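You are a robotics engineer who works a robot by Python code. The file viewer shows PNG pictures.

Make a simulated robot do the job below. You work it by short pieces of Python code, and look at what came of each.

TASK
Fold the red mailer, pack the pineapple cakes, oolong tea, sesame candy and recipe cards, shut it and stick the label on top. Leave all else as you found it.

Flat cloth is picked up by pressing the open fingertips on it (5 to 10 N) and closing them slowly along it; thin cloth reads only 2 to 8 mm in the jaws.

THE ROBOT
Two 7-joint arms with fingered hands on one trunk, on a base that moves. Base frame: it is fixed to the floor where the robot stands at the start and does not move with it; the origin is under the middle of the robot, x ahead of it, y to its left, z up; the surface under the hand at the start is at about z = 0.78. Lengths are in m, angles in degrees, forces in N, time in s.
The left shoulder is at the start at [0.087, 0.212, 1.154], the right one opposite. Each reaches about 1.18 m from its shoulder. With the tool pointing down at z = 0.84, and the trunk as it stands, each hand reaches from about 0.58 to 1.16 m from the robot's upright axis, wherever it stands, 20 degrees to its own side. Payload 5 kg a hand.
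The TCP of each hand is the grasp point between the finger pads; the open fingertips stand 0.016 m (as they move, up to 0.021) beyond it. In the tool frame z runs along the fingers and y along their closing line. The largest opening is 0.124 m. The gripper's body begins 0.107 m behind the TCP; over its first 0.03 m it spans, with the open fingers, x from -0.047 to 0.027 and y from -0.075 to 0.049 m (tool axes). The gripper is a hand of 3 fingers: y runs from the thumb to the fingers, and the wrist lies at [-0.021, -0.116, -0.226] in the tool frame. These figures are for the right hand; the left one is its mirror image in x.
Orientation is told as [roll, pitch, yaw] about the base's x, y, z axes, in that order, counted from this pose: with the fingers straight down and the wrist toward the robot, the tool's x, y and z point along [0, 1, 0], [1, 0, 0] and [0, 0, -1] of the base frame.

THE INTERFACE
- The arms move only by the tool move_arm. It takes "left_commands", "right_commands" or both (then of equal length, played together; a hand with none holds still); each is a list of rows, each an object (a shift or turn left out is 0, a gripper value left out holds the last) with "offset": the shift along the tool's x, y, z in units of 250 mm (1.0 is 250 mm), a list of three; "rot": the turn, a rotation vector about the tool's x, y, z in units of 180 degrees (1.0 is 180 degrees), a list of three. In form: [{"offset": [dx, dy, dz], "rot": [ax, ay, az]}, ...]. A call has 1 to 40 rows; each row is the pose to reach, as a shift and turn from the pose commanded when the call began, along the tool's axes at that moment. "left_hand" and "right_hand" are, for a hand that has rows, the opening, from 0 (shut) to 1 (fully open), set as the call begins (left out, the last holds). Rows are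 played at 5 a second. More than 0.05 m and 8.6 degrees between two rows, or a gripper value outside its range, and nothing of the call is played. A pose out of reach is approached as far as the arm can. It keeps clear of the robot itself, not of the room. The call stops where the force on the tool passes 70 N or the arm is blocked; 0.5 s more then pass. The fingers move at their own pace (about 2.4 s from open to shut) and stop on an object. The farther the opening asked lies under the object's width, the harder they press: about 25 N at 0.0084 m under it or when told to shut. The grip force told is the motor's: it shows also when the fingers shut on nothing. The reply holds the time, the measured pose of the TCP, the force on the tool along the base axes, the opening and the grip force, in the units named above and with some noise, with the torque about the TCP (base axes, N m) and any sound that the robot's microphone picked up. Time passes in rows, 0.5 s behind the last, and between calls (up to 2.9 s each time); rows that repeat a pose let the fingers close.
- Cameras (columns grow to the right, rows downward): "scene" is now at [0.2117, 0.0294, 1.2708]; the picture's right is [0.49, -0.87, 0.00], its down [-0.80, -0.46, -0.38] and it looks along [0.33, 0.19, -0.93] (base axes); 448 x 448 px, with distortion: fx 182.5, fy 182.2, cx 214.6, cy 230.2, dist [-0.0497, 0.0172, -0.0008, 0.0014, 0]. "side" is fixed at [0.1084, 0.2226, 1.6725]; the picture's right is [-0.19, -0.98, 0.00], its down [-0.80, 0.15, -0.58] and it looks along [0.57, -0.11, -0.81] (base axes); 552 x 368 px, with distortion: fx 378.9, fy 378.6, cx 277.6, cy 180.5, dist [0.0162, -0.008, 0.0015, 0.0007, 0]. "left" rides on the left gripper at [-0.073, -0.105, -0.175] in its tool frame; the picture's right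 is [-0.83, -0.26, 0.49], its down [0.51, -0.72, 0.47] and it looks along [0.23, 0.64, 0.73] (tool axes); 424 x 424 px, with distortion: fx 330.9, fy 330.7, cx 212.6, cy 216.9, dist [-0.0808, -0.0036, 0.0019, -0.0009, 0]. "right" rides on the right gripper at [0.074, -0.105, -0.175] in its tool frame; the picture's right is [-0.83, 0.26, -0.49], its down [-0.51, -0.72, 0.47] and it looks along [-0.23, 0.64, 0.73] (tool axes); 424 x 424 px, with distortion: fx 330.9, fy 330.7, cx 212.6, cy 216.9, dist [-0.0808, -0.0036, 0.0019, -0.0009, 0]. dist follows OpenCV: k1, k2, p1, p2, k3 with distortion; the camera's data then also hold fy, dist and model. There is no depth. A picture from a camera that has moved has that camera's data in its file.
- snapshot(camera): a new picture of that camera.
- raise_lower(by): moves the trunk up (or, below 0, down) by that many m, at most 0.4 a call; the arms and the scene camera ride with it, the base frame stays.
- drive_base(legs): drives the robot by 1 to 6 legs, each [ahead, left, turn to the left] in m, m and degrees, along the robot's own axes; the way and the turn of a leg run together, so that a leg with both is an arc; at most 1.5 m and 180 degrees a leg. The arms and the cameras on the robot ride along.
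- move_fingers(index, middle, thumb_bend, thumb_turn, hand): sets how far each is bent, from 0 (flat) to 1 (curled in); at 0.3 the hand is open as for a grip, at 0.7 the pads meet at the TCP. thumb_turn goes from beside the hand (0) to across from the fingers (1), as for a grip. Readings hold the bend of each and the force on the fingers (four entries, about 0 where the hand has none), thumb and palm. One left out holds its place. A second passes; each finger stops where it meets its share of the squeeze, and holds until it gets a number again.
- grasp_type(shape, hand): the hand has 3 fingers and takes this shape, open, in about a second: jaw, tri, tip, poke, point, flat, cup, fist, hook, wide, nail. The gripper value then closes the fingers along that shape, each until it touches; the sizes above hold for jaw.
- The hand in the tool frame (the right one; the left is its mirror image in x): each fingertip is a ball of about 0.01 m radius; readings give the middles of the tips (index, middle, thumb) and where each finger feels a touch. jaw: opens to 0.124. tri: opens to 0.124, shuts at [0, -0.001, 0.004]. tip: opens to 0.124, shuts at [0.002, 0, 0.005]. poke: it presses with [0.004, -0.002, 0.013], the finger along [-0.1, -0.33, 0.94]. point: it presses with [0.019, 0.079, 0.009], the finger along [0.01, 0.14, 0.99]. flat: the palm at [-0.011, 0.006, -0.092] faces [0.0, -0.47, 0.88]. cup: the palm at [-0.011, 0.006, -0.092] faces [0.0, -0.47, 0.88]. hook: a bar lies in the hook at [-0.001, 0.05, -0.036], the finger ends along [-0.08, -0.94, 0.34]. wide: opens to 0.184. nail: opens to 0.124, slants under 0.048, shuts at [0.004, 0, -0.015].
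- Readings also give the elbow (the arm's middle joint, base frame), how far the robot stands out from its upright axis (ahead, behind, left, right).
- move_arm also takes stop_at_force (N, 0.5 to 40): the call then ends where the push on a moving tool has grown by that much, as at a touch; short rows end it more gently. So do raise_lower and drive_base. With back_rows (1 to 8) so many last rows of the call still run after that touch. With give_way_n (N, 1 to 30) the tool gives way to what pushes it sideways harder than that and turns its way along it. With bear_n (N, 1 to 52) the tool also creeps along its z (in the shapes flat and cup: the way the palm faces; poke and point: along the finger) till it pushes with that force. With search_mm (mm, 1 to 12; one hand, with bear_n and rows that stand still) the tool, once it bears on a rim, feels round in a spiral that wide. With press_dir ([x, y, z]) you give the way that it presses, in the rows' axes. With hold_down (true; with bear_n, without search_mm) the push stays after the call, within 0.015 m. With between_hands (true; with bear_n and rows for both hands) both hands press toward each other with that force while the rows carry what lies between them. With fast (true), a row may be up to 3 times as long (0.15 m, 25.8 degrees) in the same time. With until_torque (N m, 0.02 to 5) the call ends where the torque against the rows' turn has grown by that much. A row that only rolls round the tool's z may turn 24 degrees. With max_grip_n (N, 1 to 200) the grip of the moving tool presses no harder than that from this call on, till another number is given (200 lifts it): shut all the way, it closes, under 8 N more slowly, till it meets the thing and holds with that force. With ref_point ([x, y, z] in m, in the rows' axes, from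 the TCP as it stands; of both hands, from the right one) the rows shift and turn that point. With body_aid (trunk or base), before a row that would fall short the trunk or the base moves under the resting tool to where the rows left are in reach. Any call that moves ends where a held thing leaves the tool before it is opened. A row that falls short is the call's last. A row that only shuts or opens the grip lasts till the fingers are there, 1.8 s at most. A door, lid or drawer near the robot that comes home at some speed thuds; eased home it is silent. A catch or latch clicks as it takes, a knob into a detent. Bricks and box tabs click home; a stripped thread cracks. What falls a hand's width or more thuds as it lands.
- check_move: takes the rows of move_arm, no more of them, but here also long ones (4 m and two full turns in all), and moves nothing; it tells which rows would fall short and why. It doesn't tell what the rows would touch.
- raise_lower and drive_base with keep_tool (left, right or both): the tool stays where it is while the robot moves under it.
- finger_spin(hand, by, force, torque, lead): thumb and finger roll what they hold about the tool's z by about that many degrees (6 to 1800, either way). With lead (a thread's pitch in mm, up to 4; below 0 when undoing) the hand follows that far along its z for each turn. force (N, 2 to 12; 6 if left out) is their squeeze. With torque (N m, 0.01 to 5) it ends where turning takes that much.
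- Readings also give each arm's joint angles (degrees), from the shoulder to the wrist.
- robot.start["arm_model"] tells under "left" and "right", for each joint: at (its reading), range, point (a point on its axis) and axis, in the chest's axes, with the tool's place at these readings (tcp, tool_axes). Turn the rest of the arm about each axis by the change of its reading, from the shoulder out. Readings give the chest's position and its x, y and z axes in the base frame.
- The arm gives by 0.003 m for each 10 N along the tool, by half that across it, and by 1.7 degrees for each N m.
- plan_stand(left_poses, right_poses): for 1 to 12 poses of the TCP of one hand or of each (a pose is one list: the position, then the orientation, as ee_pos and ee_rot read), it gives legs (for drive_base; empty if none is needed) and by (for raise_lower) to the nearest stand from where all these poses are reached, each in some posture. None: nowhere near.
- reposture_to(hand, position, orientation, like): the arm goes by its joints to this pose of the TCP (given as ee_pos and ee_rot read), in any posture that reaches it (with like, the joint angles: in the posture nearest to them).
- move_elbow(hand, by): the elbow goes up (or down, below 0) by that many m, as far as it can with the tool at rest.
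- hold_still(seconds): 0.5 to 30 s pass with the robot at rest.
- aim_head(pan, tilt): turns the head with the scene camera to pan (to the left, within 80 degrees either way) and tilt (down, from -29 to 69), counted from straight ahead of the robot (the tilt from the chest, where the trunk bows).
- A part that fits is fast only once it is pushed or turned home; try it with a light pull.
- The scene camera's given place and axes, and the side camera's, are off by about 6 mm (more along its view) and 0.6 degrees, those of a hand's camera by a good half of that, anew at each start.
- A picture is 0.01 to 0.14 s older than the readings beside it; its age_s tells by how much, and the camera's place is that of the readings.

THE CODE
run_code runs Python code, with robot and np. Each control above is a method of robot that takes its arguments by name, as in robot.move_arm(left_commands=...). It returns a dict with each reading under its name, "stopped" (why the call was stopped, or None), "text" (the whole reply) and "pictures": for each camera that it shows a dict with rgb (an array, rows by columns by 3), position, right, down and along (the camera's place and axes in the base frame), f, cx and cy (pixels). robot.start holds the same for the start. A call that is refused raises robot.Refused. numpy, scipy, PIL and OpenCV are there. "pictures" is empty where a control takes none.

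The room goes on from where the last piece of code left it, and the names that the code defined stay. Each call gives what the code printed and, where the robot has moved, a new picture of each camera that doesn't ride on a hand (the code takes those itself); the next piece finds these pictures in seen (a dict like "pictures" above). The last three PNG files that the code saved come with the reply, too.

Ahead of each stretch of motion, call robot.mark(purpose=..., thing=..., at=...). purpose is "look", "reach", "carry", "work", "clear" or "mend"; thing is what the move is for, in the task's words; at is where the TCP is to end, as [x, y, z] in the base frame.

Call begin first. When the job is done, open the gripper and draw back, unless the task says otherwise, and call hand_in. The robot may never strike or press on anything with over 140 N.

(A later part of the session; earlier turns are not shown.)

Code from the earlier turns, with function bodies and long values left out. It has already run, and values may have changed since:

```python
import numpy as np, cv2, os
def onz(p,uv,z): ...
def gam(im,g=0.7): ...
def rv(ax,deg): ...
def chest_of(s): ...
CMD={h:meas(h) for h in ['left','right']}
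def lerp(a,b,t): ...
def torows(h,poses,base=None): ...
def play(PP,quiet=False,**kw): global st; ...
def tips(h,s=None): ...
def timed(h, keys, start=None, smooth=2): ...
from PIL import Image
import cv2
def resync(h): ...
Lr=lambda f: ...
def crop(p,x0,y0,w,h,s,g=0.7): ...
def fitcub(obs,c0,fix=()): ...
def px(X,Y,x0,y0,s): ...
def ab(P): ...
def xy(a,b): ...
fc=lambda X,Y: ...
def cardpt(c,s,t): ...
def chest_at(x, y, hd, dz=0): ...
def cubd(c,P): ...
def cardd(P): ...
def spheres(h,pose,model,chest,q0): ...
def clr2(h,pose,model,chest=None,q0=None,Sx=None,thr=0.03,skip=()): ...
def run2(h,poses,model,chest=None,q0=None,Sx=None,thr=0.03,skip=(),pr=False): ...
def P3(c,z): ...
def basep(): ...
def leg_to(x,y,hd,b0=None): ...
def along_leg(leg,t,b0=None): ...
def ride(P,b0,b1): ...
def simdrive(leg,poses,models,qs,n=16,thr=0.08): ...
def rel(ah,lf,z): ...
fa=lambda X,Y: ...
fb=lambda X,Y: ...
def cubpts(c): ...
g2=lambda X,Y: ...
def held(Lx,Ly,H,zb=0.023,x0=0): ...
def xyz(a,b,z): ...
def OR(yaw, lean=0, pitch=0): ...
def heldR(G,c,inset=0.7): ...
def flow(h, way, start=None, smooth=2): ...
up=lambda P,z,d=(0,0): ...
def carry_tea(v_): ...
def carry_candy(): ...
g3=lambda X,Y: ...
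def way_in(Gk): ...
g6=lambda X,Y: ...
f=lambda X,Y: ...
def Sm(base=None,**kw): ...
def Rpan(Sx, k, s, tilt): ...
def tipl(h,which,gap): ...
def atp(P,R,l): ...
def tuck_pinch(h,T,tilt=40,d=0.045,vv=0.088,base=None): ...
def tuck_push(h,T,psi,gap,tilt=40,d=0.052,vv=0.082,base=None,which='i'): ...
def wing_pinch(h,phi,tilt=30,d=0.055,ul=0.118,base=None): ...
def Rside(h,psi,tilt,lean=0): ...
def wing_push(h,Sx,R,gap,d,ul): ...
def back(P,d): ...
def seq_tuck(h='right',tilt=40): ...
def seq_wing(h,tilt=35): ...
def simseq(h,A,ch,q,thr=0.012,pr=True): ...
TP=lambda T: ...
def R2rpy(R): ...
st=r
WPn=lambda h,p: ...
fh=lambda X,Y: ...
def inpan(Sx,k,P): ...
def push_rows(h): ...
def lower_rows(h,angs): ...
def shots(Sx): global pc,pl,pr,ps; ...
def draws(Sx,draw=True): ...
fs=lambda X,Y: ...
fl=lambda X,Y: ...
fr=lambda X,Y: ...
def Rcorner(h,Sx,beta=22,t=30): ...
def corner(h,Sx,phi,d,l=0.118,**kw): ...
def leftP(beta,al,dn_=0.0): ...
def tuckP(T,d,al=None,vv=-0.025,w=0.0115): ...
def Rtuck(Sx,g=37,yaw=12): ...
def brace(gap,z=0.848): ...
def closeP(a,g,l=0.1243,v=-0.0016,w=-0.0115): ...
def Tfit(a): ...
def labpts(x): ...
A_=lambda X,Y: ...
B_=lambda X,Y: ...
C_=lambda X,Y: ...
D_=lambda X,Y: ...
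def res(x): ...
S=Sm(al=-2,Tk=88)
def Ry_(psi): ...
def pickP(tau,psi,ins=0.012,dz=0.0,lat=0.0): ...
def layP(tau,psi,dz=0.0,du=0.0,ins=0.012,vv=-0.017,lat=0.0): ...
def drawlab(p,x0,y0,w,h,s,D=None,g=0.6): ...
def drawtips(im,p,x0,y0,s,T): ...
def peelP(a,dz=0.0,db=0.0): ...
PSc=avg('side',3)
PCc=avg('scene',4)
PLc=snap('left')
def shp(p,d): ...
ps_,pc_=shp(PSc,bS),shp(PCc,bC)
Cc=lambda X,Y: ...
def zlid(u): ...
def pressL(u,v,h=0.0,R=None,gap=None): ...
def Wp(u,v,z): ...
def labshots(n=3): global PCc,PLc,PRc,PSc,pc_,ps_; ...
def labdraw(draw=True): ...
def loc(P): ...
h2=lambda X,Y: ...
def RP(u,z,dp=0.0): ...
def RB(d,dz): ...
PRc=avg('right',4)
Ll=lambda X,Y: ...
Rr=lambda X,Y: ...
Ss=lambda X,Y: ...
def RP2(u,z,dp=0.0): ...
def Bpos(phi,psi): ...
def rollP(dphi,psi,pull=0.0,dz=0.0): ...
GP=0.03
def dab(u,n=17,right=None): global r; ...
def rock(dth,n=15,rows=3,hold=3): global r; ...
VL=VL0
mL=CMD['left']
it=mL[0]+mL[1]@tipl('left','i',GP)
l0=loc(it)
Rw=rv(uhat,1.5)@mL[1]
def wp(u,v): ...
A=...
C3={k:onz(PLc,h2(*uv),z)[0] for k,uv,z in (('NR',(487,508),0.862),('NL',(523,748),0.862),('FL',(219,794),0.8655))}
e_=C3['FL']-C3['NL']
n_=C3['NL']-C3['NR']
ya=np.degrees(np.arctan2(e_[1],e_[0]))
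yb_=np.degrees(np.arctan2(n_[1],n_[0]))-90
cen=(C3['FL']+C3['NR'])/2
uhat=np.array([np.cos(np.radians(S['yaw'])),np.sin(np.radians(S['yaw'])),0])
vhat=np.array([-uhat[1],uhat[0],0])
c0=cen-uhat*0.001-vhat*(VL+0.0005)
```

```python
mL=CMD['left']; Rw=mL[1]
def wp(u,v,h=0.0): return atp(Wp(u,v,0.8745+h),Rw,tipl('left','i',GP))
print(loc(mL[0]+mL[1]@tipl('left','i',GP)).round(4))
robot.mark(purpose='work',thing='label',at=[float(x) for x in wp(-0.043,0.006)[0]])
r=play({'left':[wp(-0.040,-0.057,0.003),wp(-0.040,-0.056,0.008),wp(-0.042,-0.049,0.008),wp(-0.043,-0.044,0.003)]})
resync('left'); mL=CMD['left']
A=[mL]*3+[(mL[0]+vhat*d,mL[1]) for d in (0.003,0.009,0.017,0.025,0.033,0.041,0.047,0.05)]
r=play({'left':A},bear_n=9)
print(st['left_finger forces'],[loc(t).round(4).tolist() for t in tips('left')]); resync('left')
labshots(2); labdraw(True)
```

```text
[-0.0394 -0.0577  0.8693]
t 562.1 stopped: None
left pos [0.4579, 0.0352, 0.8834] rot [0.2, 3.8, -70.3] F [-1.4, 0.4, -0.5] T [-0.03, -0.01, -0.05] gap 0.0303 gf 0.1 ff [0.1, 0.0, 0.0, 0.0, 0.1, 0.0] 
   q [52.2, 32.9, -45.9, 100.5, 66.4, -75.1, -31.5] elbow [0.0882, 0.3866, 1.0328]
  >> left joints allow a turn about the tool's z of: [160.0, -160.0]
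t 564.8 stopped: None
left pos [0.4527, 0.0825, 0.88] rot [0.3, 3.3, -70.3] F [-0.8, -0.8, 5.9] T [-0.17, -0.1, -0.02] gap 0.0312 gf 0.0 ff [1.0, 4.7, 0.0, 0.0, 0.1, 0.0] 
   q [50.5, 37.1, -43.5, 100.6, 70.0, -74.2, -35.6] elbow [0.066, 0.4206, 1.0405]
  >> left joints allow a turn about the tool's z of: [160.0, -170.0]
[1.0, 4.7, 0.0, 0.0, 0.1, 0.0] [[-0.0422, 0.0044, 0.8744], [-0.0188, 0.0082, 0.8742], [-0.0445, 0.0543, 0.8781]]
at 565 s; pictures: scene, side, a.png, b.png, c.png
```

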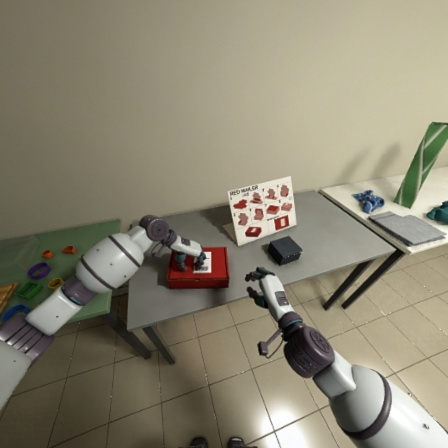

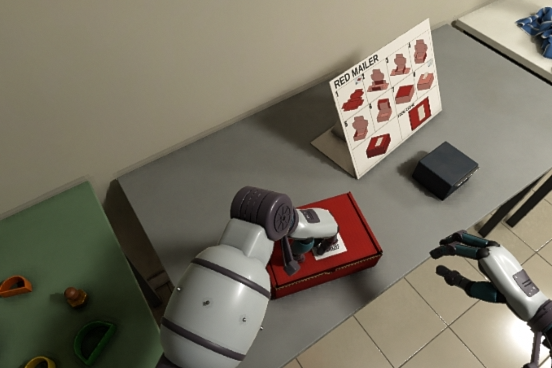

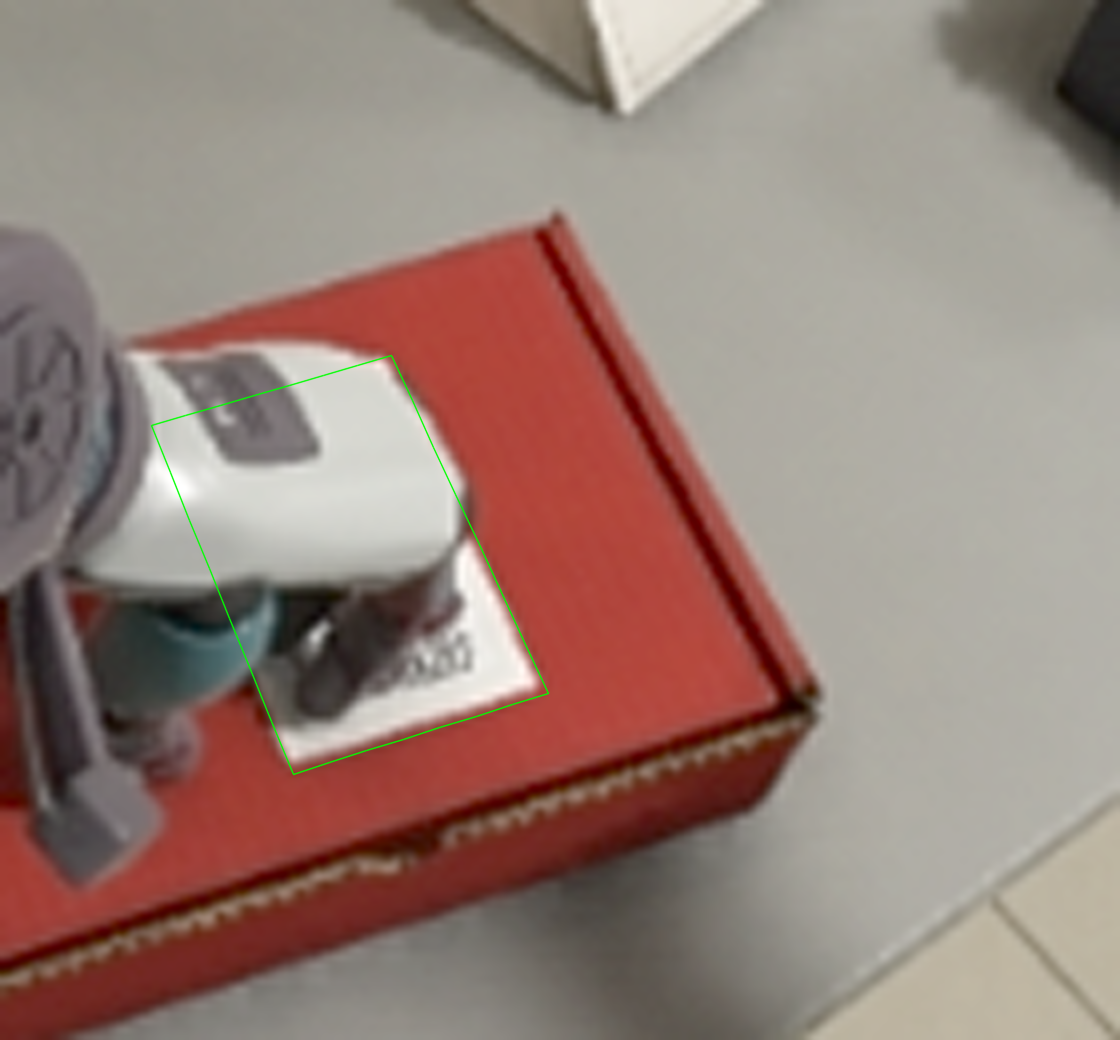

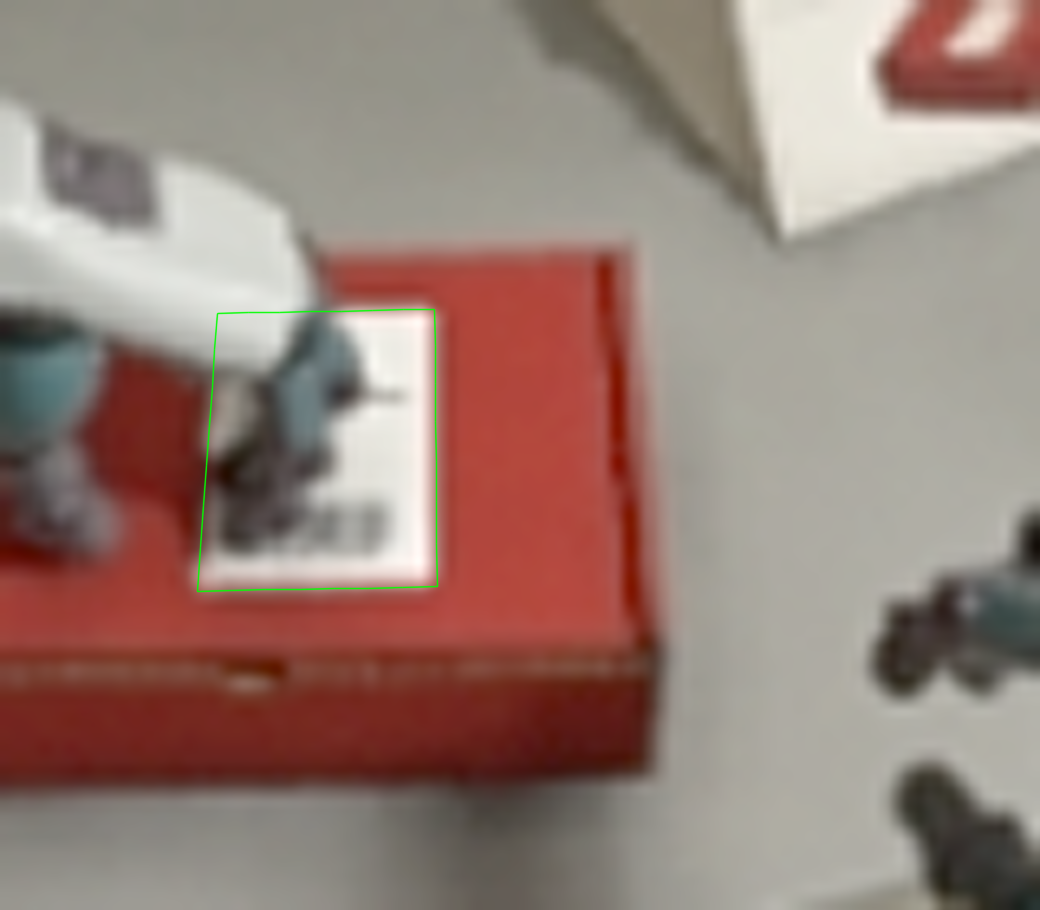

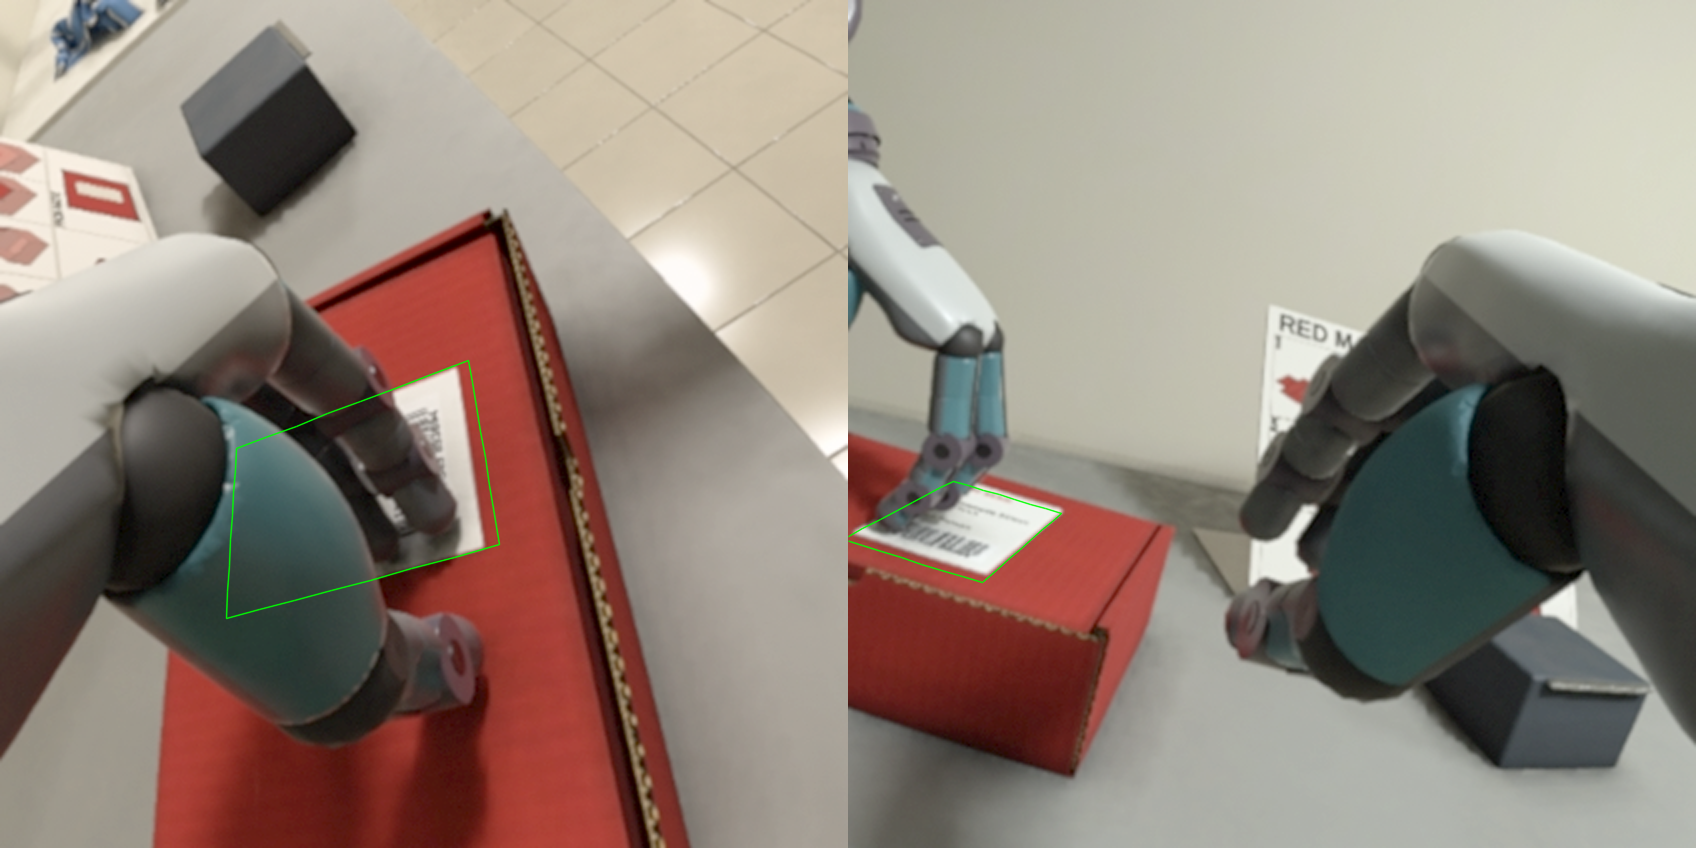

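```python
mL=CMD['left']; mR=CMD['right']
EL=(np.array([0.37,0.27,1.02]),rv([0,0,1],25)@mL[1]); ER=(np.array([0.335,-0.24,0.99]),rv([0,0,1],4)@mR[1])
AL=timed('left',[(3,up(mL,0.035)),(6,(mL[0]+np.array([-0.015,0.04,0.085]),lerp(mL,EL,0.3)[1])),(12,EL)],smooth=1)
AR=timed('right',[(10,ER),(12,ER)],smooth=1)
ch=chest_of(st)
simseq('left',[(P,S,min(0.124,0.03+0.01*i)) for i,P in enumerate(AL)][2:],ch,np.array(st['left_joint angles']),0.04)
simseq('right',[(P,S,0.124) for P in AR],ch,np.array(st['right_joint angles']),0.04)
c_=robot.check_move(right_commands=torows('right',AR),left_commands=torows('left',AL))['text']; print(c_)
if c_.startswith('every'):
    robot.mark(purpose='clear',thing='red mailer',at=[float(x) for x in EL[0]])
    r=play({'left':AL,'right':AR},left_hand=1.0,right_hand=1.0)
    labshots(4)
    Image.fromarray(crop(PSc,235,175,165,135,7,0.6)).save('a.png'); Image.fromarray(crop(PCc,155,232,90,66,12,0.6)).save('b.png')
    Image.fromarray(np.hstack([crop(PLc,0,0,424,424,2,0.6),crop(PRc,0,0,424,424,2,0.6)])).save('c.png')
```

```text
left q0 [ 52  38 -42 103  71 -76 -33] qe [ 41  63 -25 118  78 -72 -15] maxstep [2 4 3 2 1 2 3] j6 [-76, -77, -76, -72] j7max 33.0 {'Ld': ('mid0_0', 0.033, 0)}
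right q0 [  -3   42  -24  138  149   36 -104] qe [-14  54  -9 141 153  27 -96] maxstep [2 1 2 0 1 1 1] j6 [36, 34, 31, 28] j7max 104.0 {}
every row is in reach
left fingertips at the last pose, as now bent (base frame): [[0.38, 0.246, 1.017], [0.399, 0.261, 1.016], [0.352, 0.287, 1.021]]
right fingertips at the last pose, as now bent (base frame): [[0.346, -0.228, 1.001], [0.354, -0.249, 0.994], [0.322, -0.239, 0.975]]
t 567.9 stopped: None
left pos [0.3673, 0.2675, 1.0211] rot [0.5, 3.7, -45.2] F [-0.5, 0.2, 0.0] T [0.01, 0.01, 0.0] gap 0.1175 gf 0.1 ff [0.0, 0.0, 0.0, 0.0, 0.1, 0.0] 
   q [41.0, 62.8, -24.9, 119.0, 77.4, -72.4, -13.4] elbow [-0.0692, 0.5529, 1.1539]
right pos [0.3341, -0.2389, 0.9898] rot [22.8, -41.1, 6.4] F [1.0, 0.2, 0.5] T [0.0, -0.03, 0.01] gap 0.1167 gf 0.1 ff [0.1, 0.0, 0.0, 0.1, 0.0, 0.0] 
   q [-12.6, 58.5, -12.3, 141.2, 146.8, 30.1, -86.9] elbow [-0.1515, -0.7114, 1.1022]
  >> left joints allow a turn about the tool's z of: [180.0, -90.0]
  >> right joints allow a turn about the tool's z of: [10.0, -230.0]
at 575 s; pictures: scene, side, a.png, b.png, c.png
```

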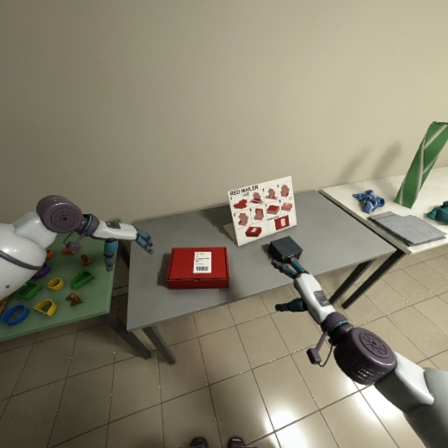

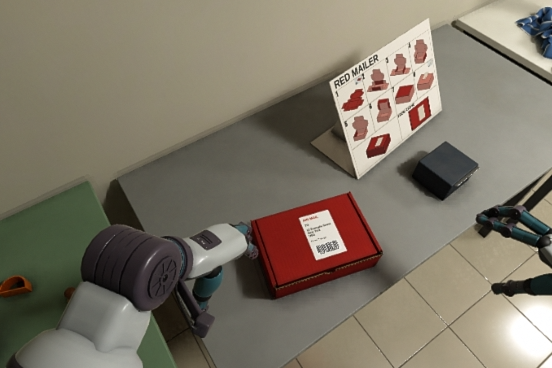

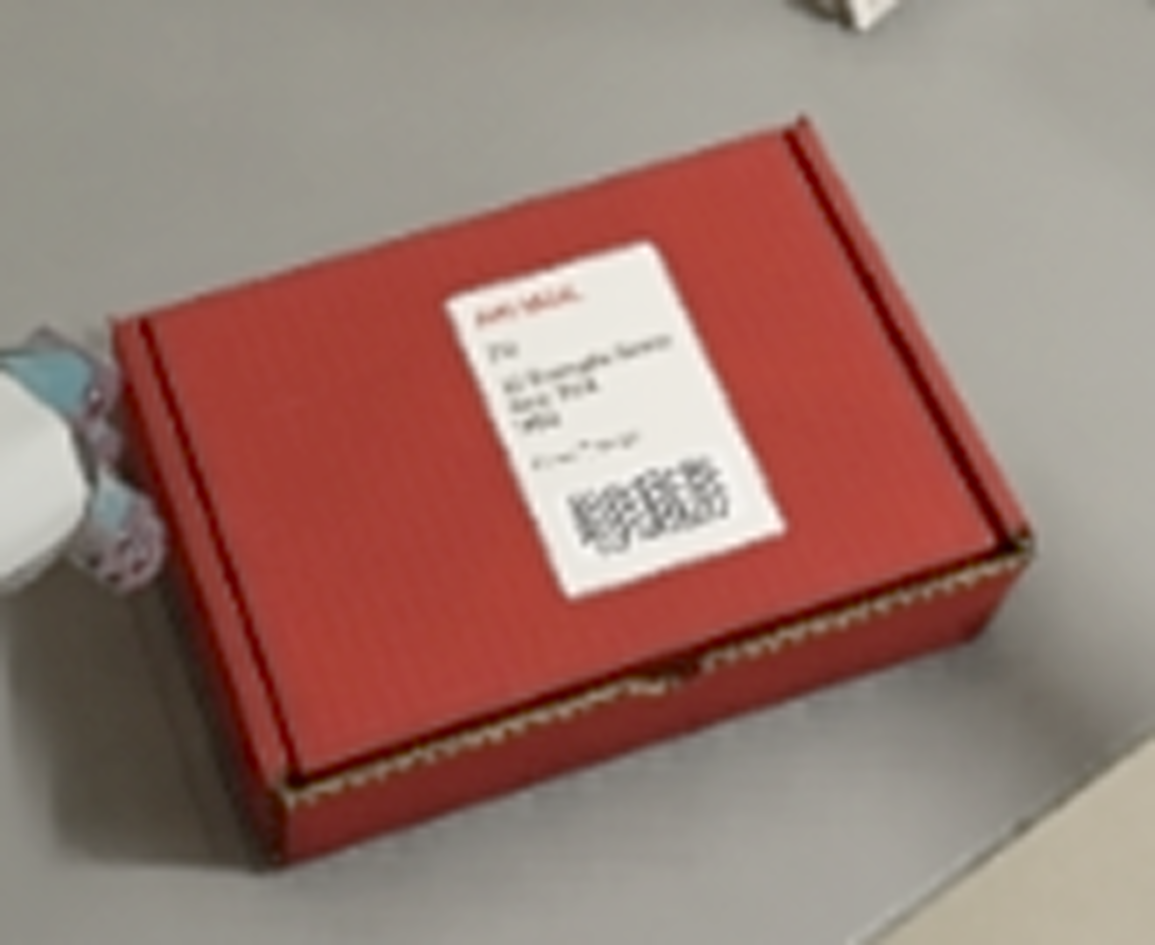

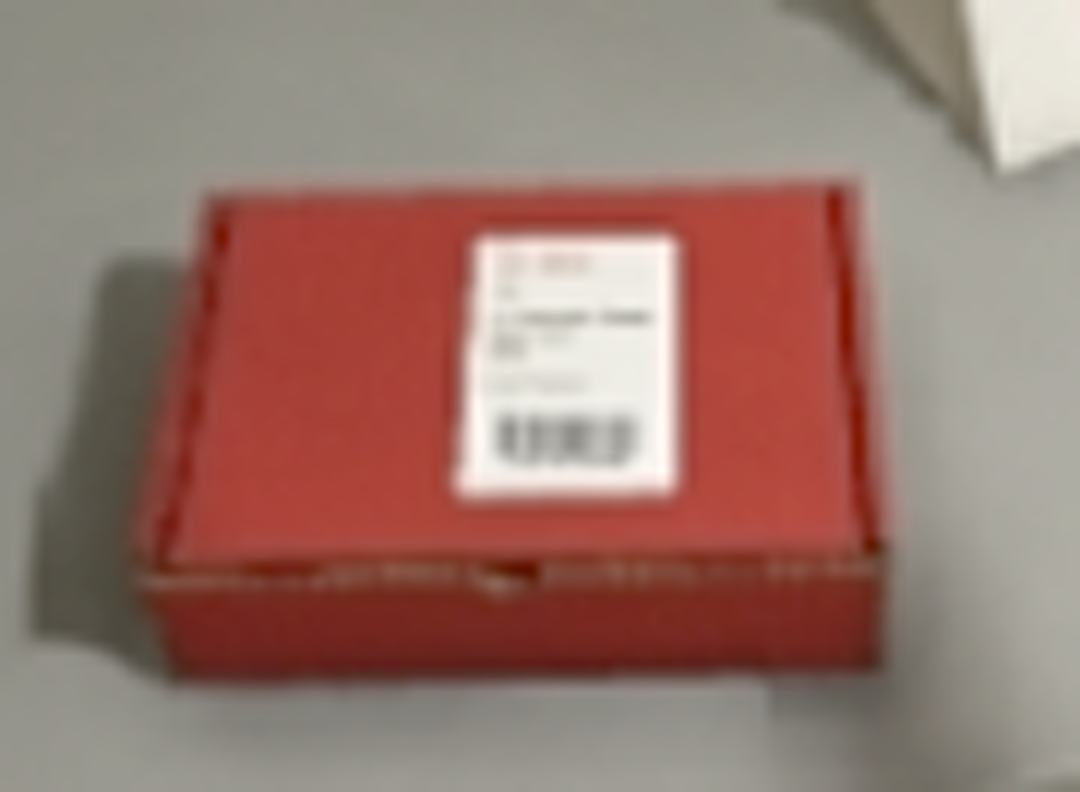

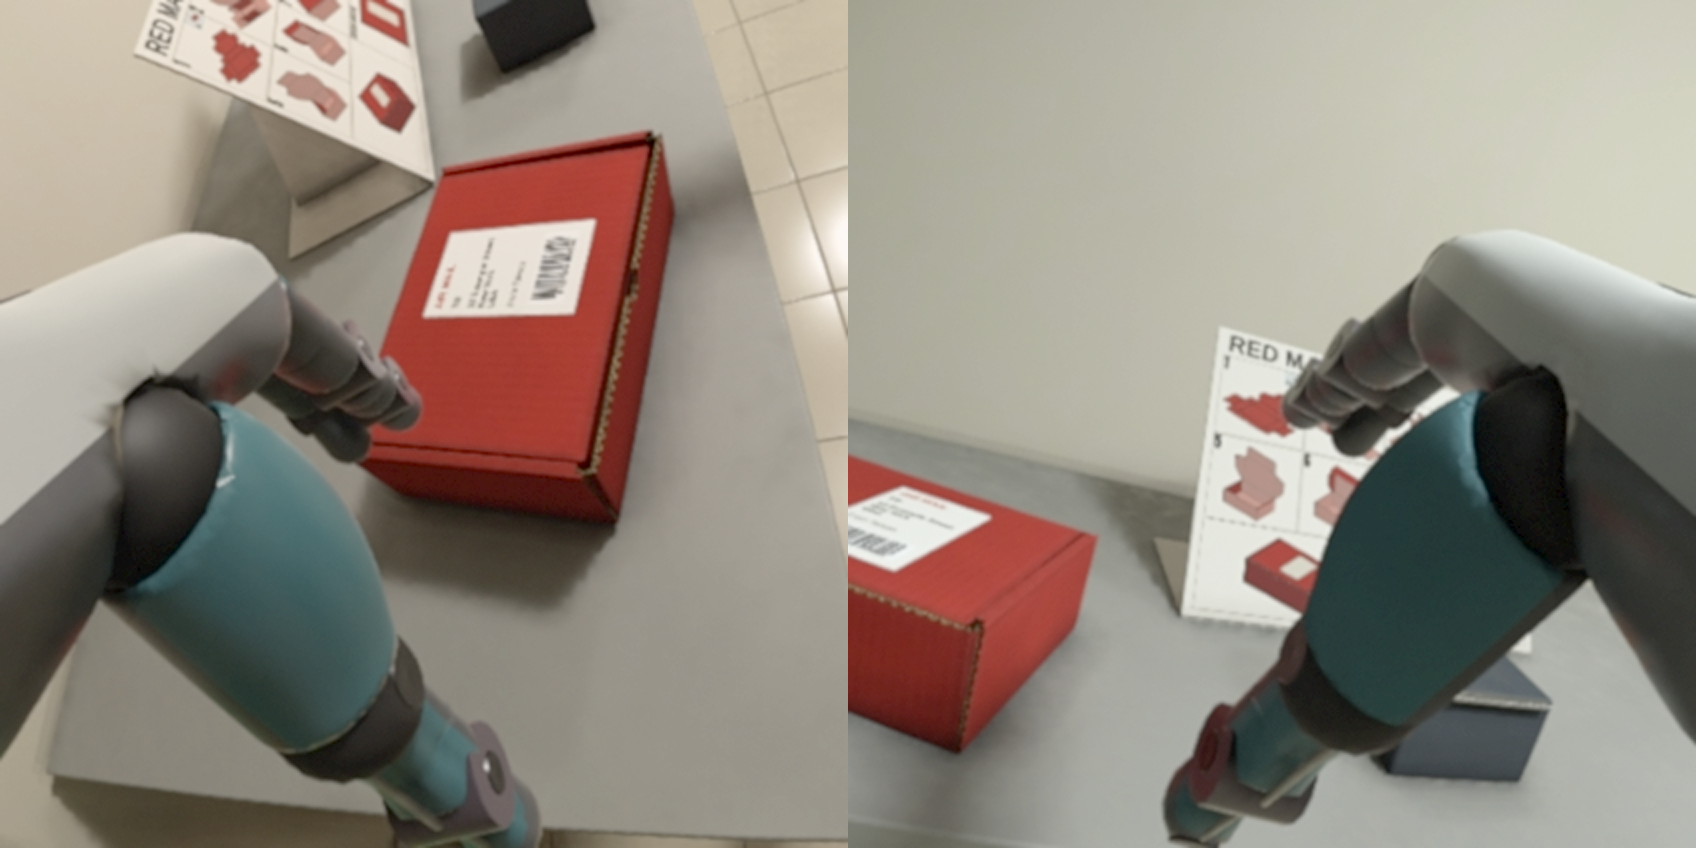

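```python
A_=lambda X,Y:px(X,Y,235,175,7)
lid=[A_(150,322),A_(783,130),A_(1000,541),A_(302,772)]; lab=[A_(445,299),A_(652,239),A_(786,528),A_(567,601)]
Lp=onz(ps_,np.array(lid),0.864); Bp=onz(ps_,np.array(lab),0.865)
c=Lp.mean(0); e=(Lp[0]+Lp[1]-Lp[2]-Lp[3]); e/=np.linalg.norm(e); n=np.array([-e[1],e[0],0]); d=Bp.mean(0)-c; el=(Bp[0]+Bp[1]-Bp[2]-Bp[3])
print('label offset along/across',round(d@e,4),round(d@n,4),'turn',round(np.degrees(np.arctan2(el@n,el@e)),1))
p0=robot.start['pictures']['side']['rgb']
Image.fromarray(np.vstack([cv2.resize(gam(p0,0.7),None,fx=2,fy=2),cv2.resize(gam(PSc['rgb'],0.7),None,fx=2,fy=2)])).save('a.png')
Image.fromarray(np.hstack([crop(PLc,265,205,70,70,10,0.55),crop(PRc,30,290,100,100,7,0.55)])).save('b.png')
Image.fromarray(np.hstack([cv2.resize(gam(robot.start['pictures']['scene']['rgb'],0.7),None,fx=2,fy=2),cv2.resize(gam(PCc['rgb'],0.7),None,fx=2,fy=2)])).save('c.png')
```

```text
label offset along/across -0.0001 -0.0176 turn -0.6
at 575 s; pictures: a.png, b.png, c.png
```

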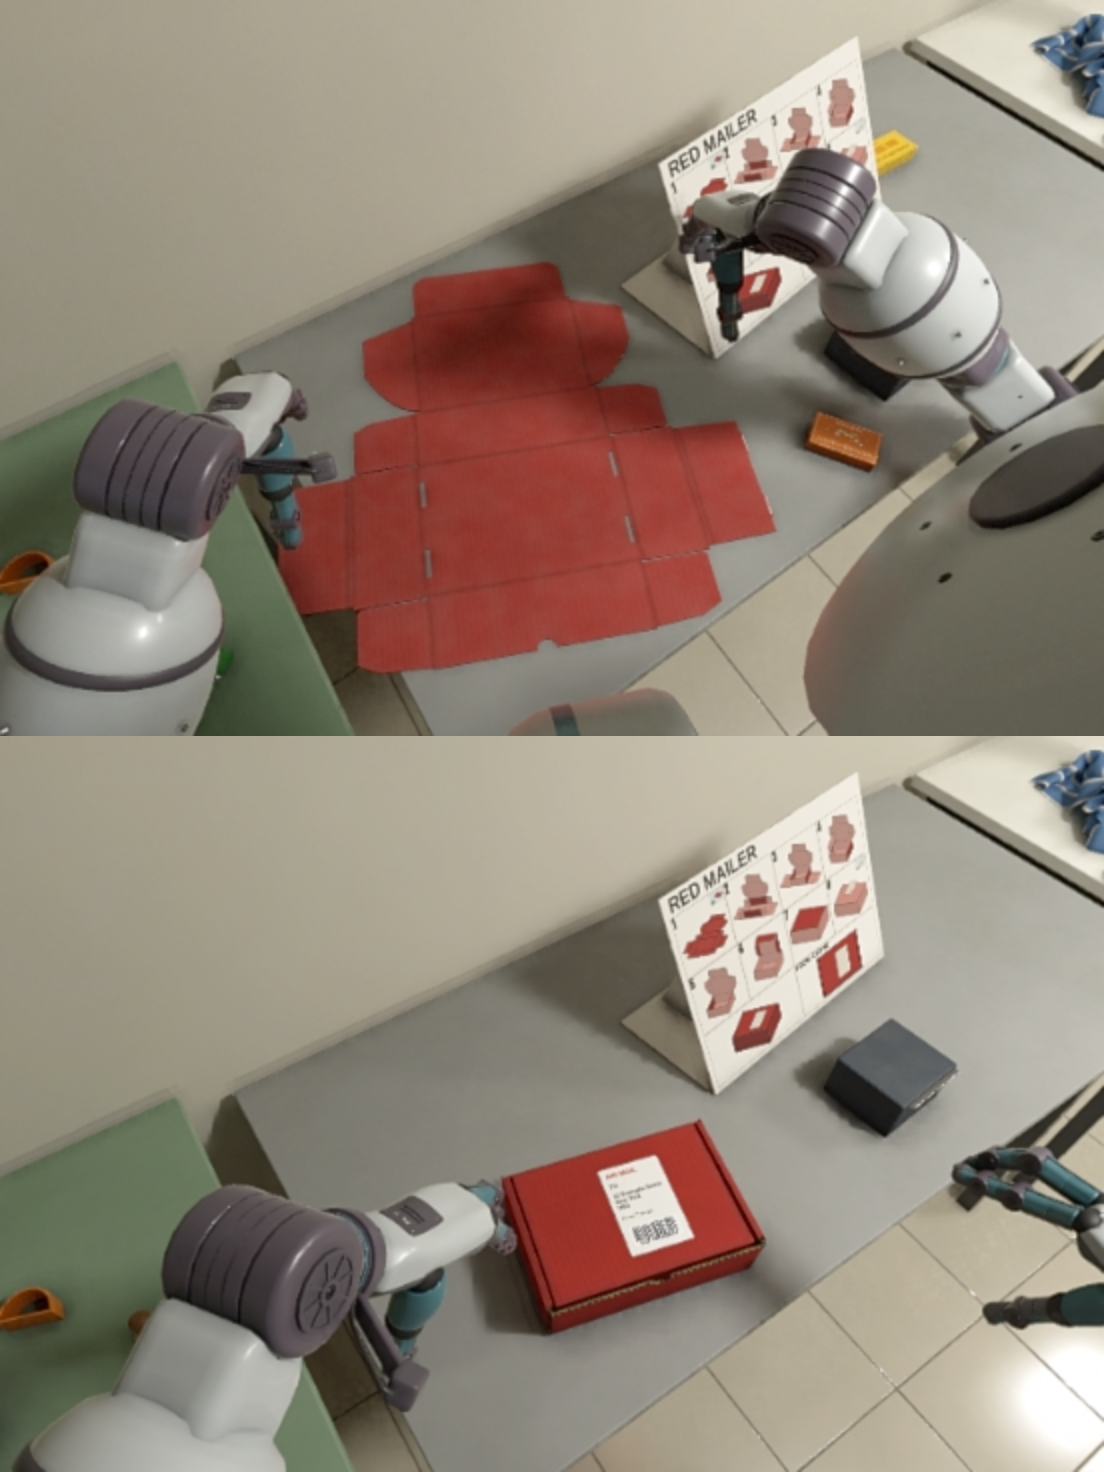

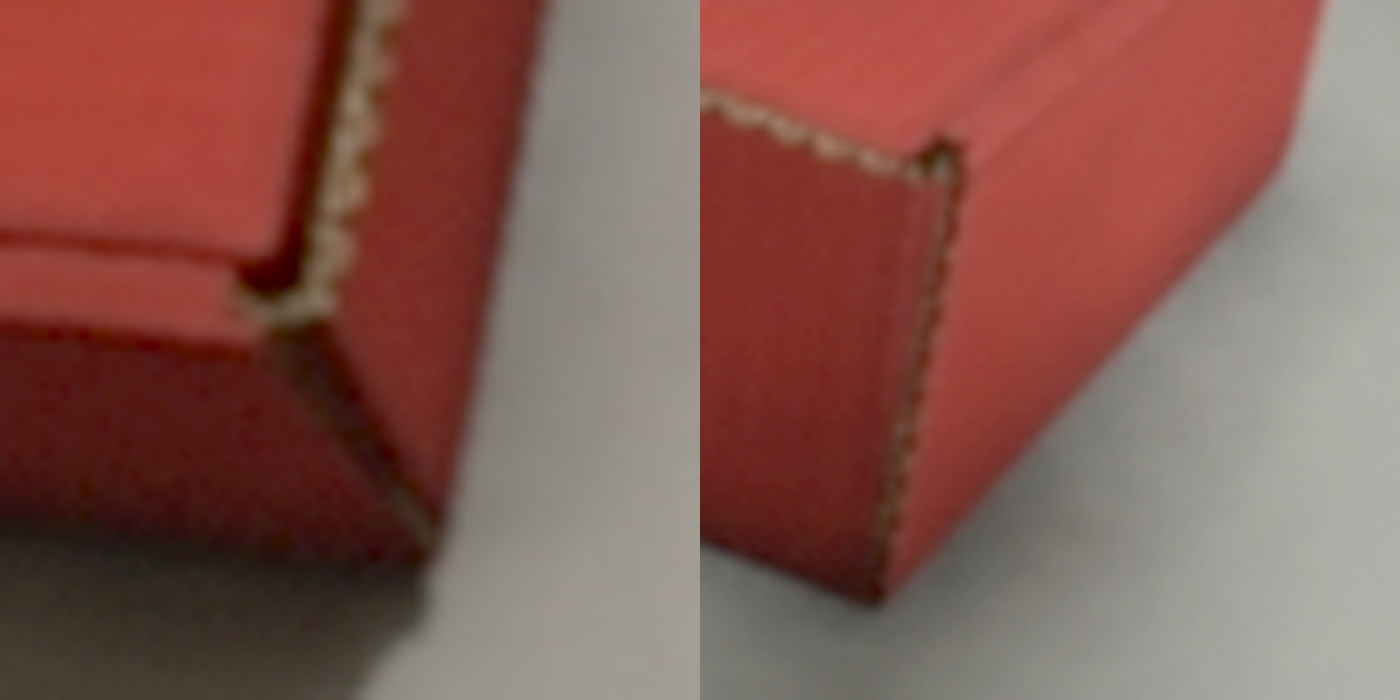

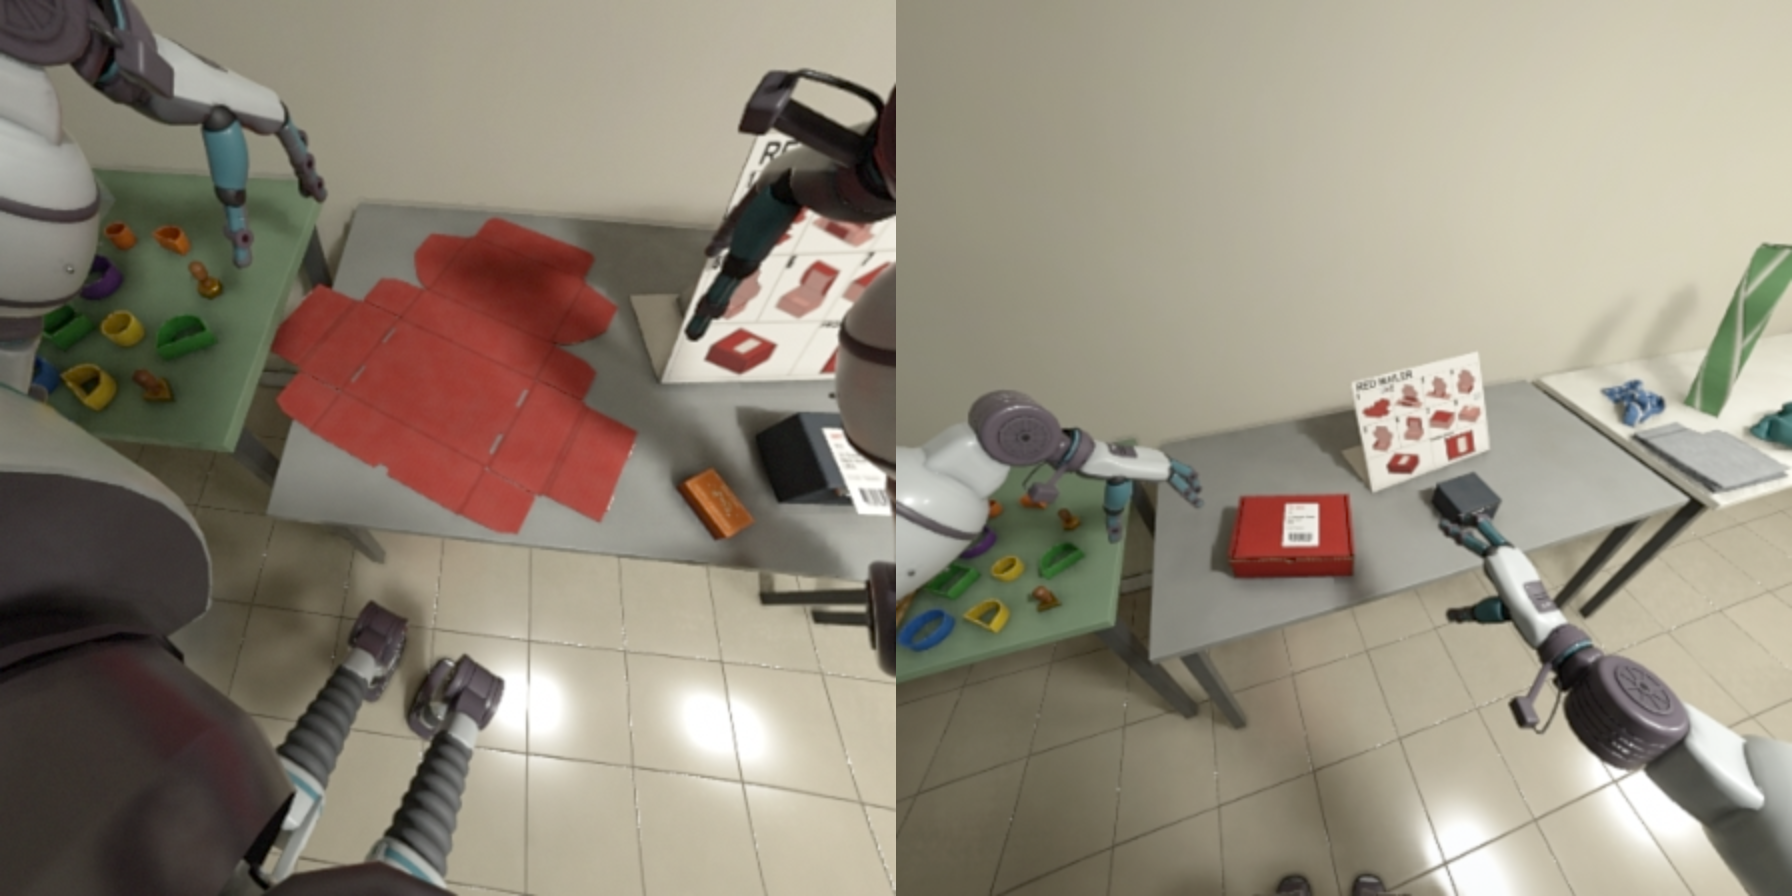

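Request:
hand_in()

```text
Handed in.
```

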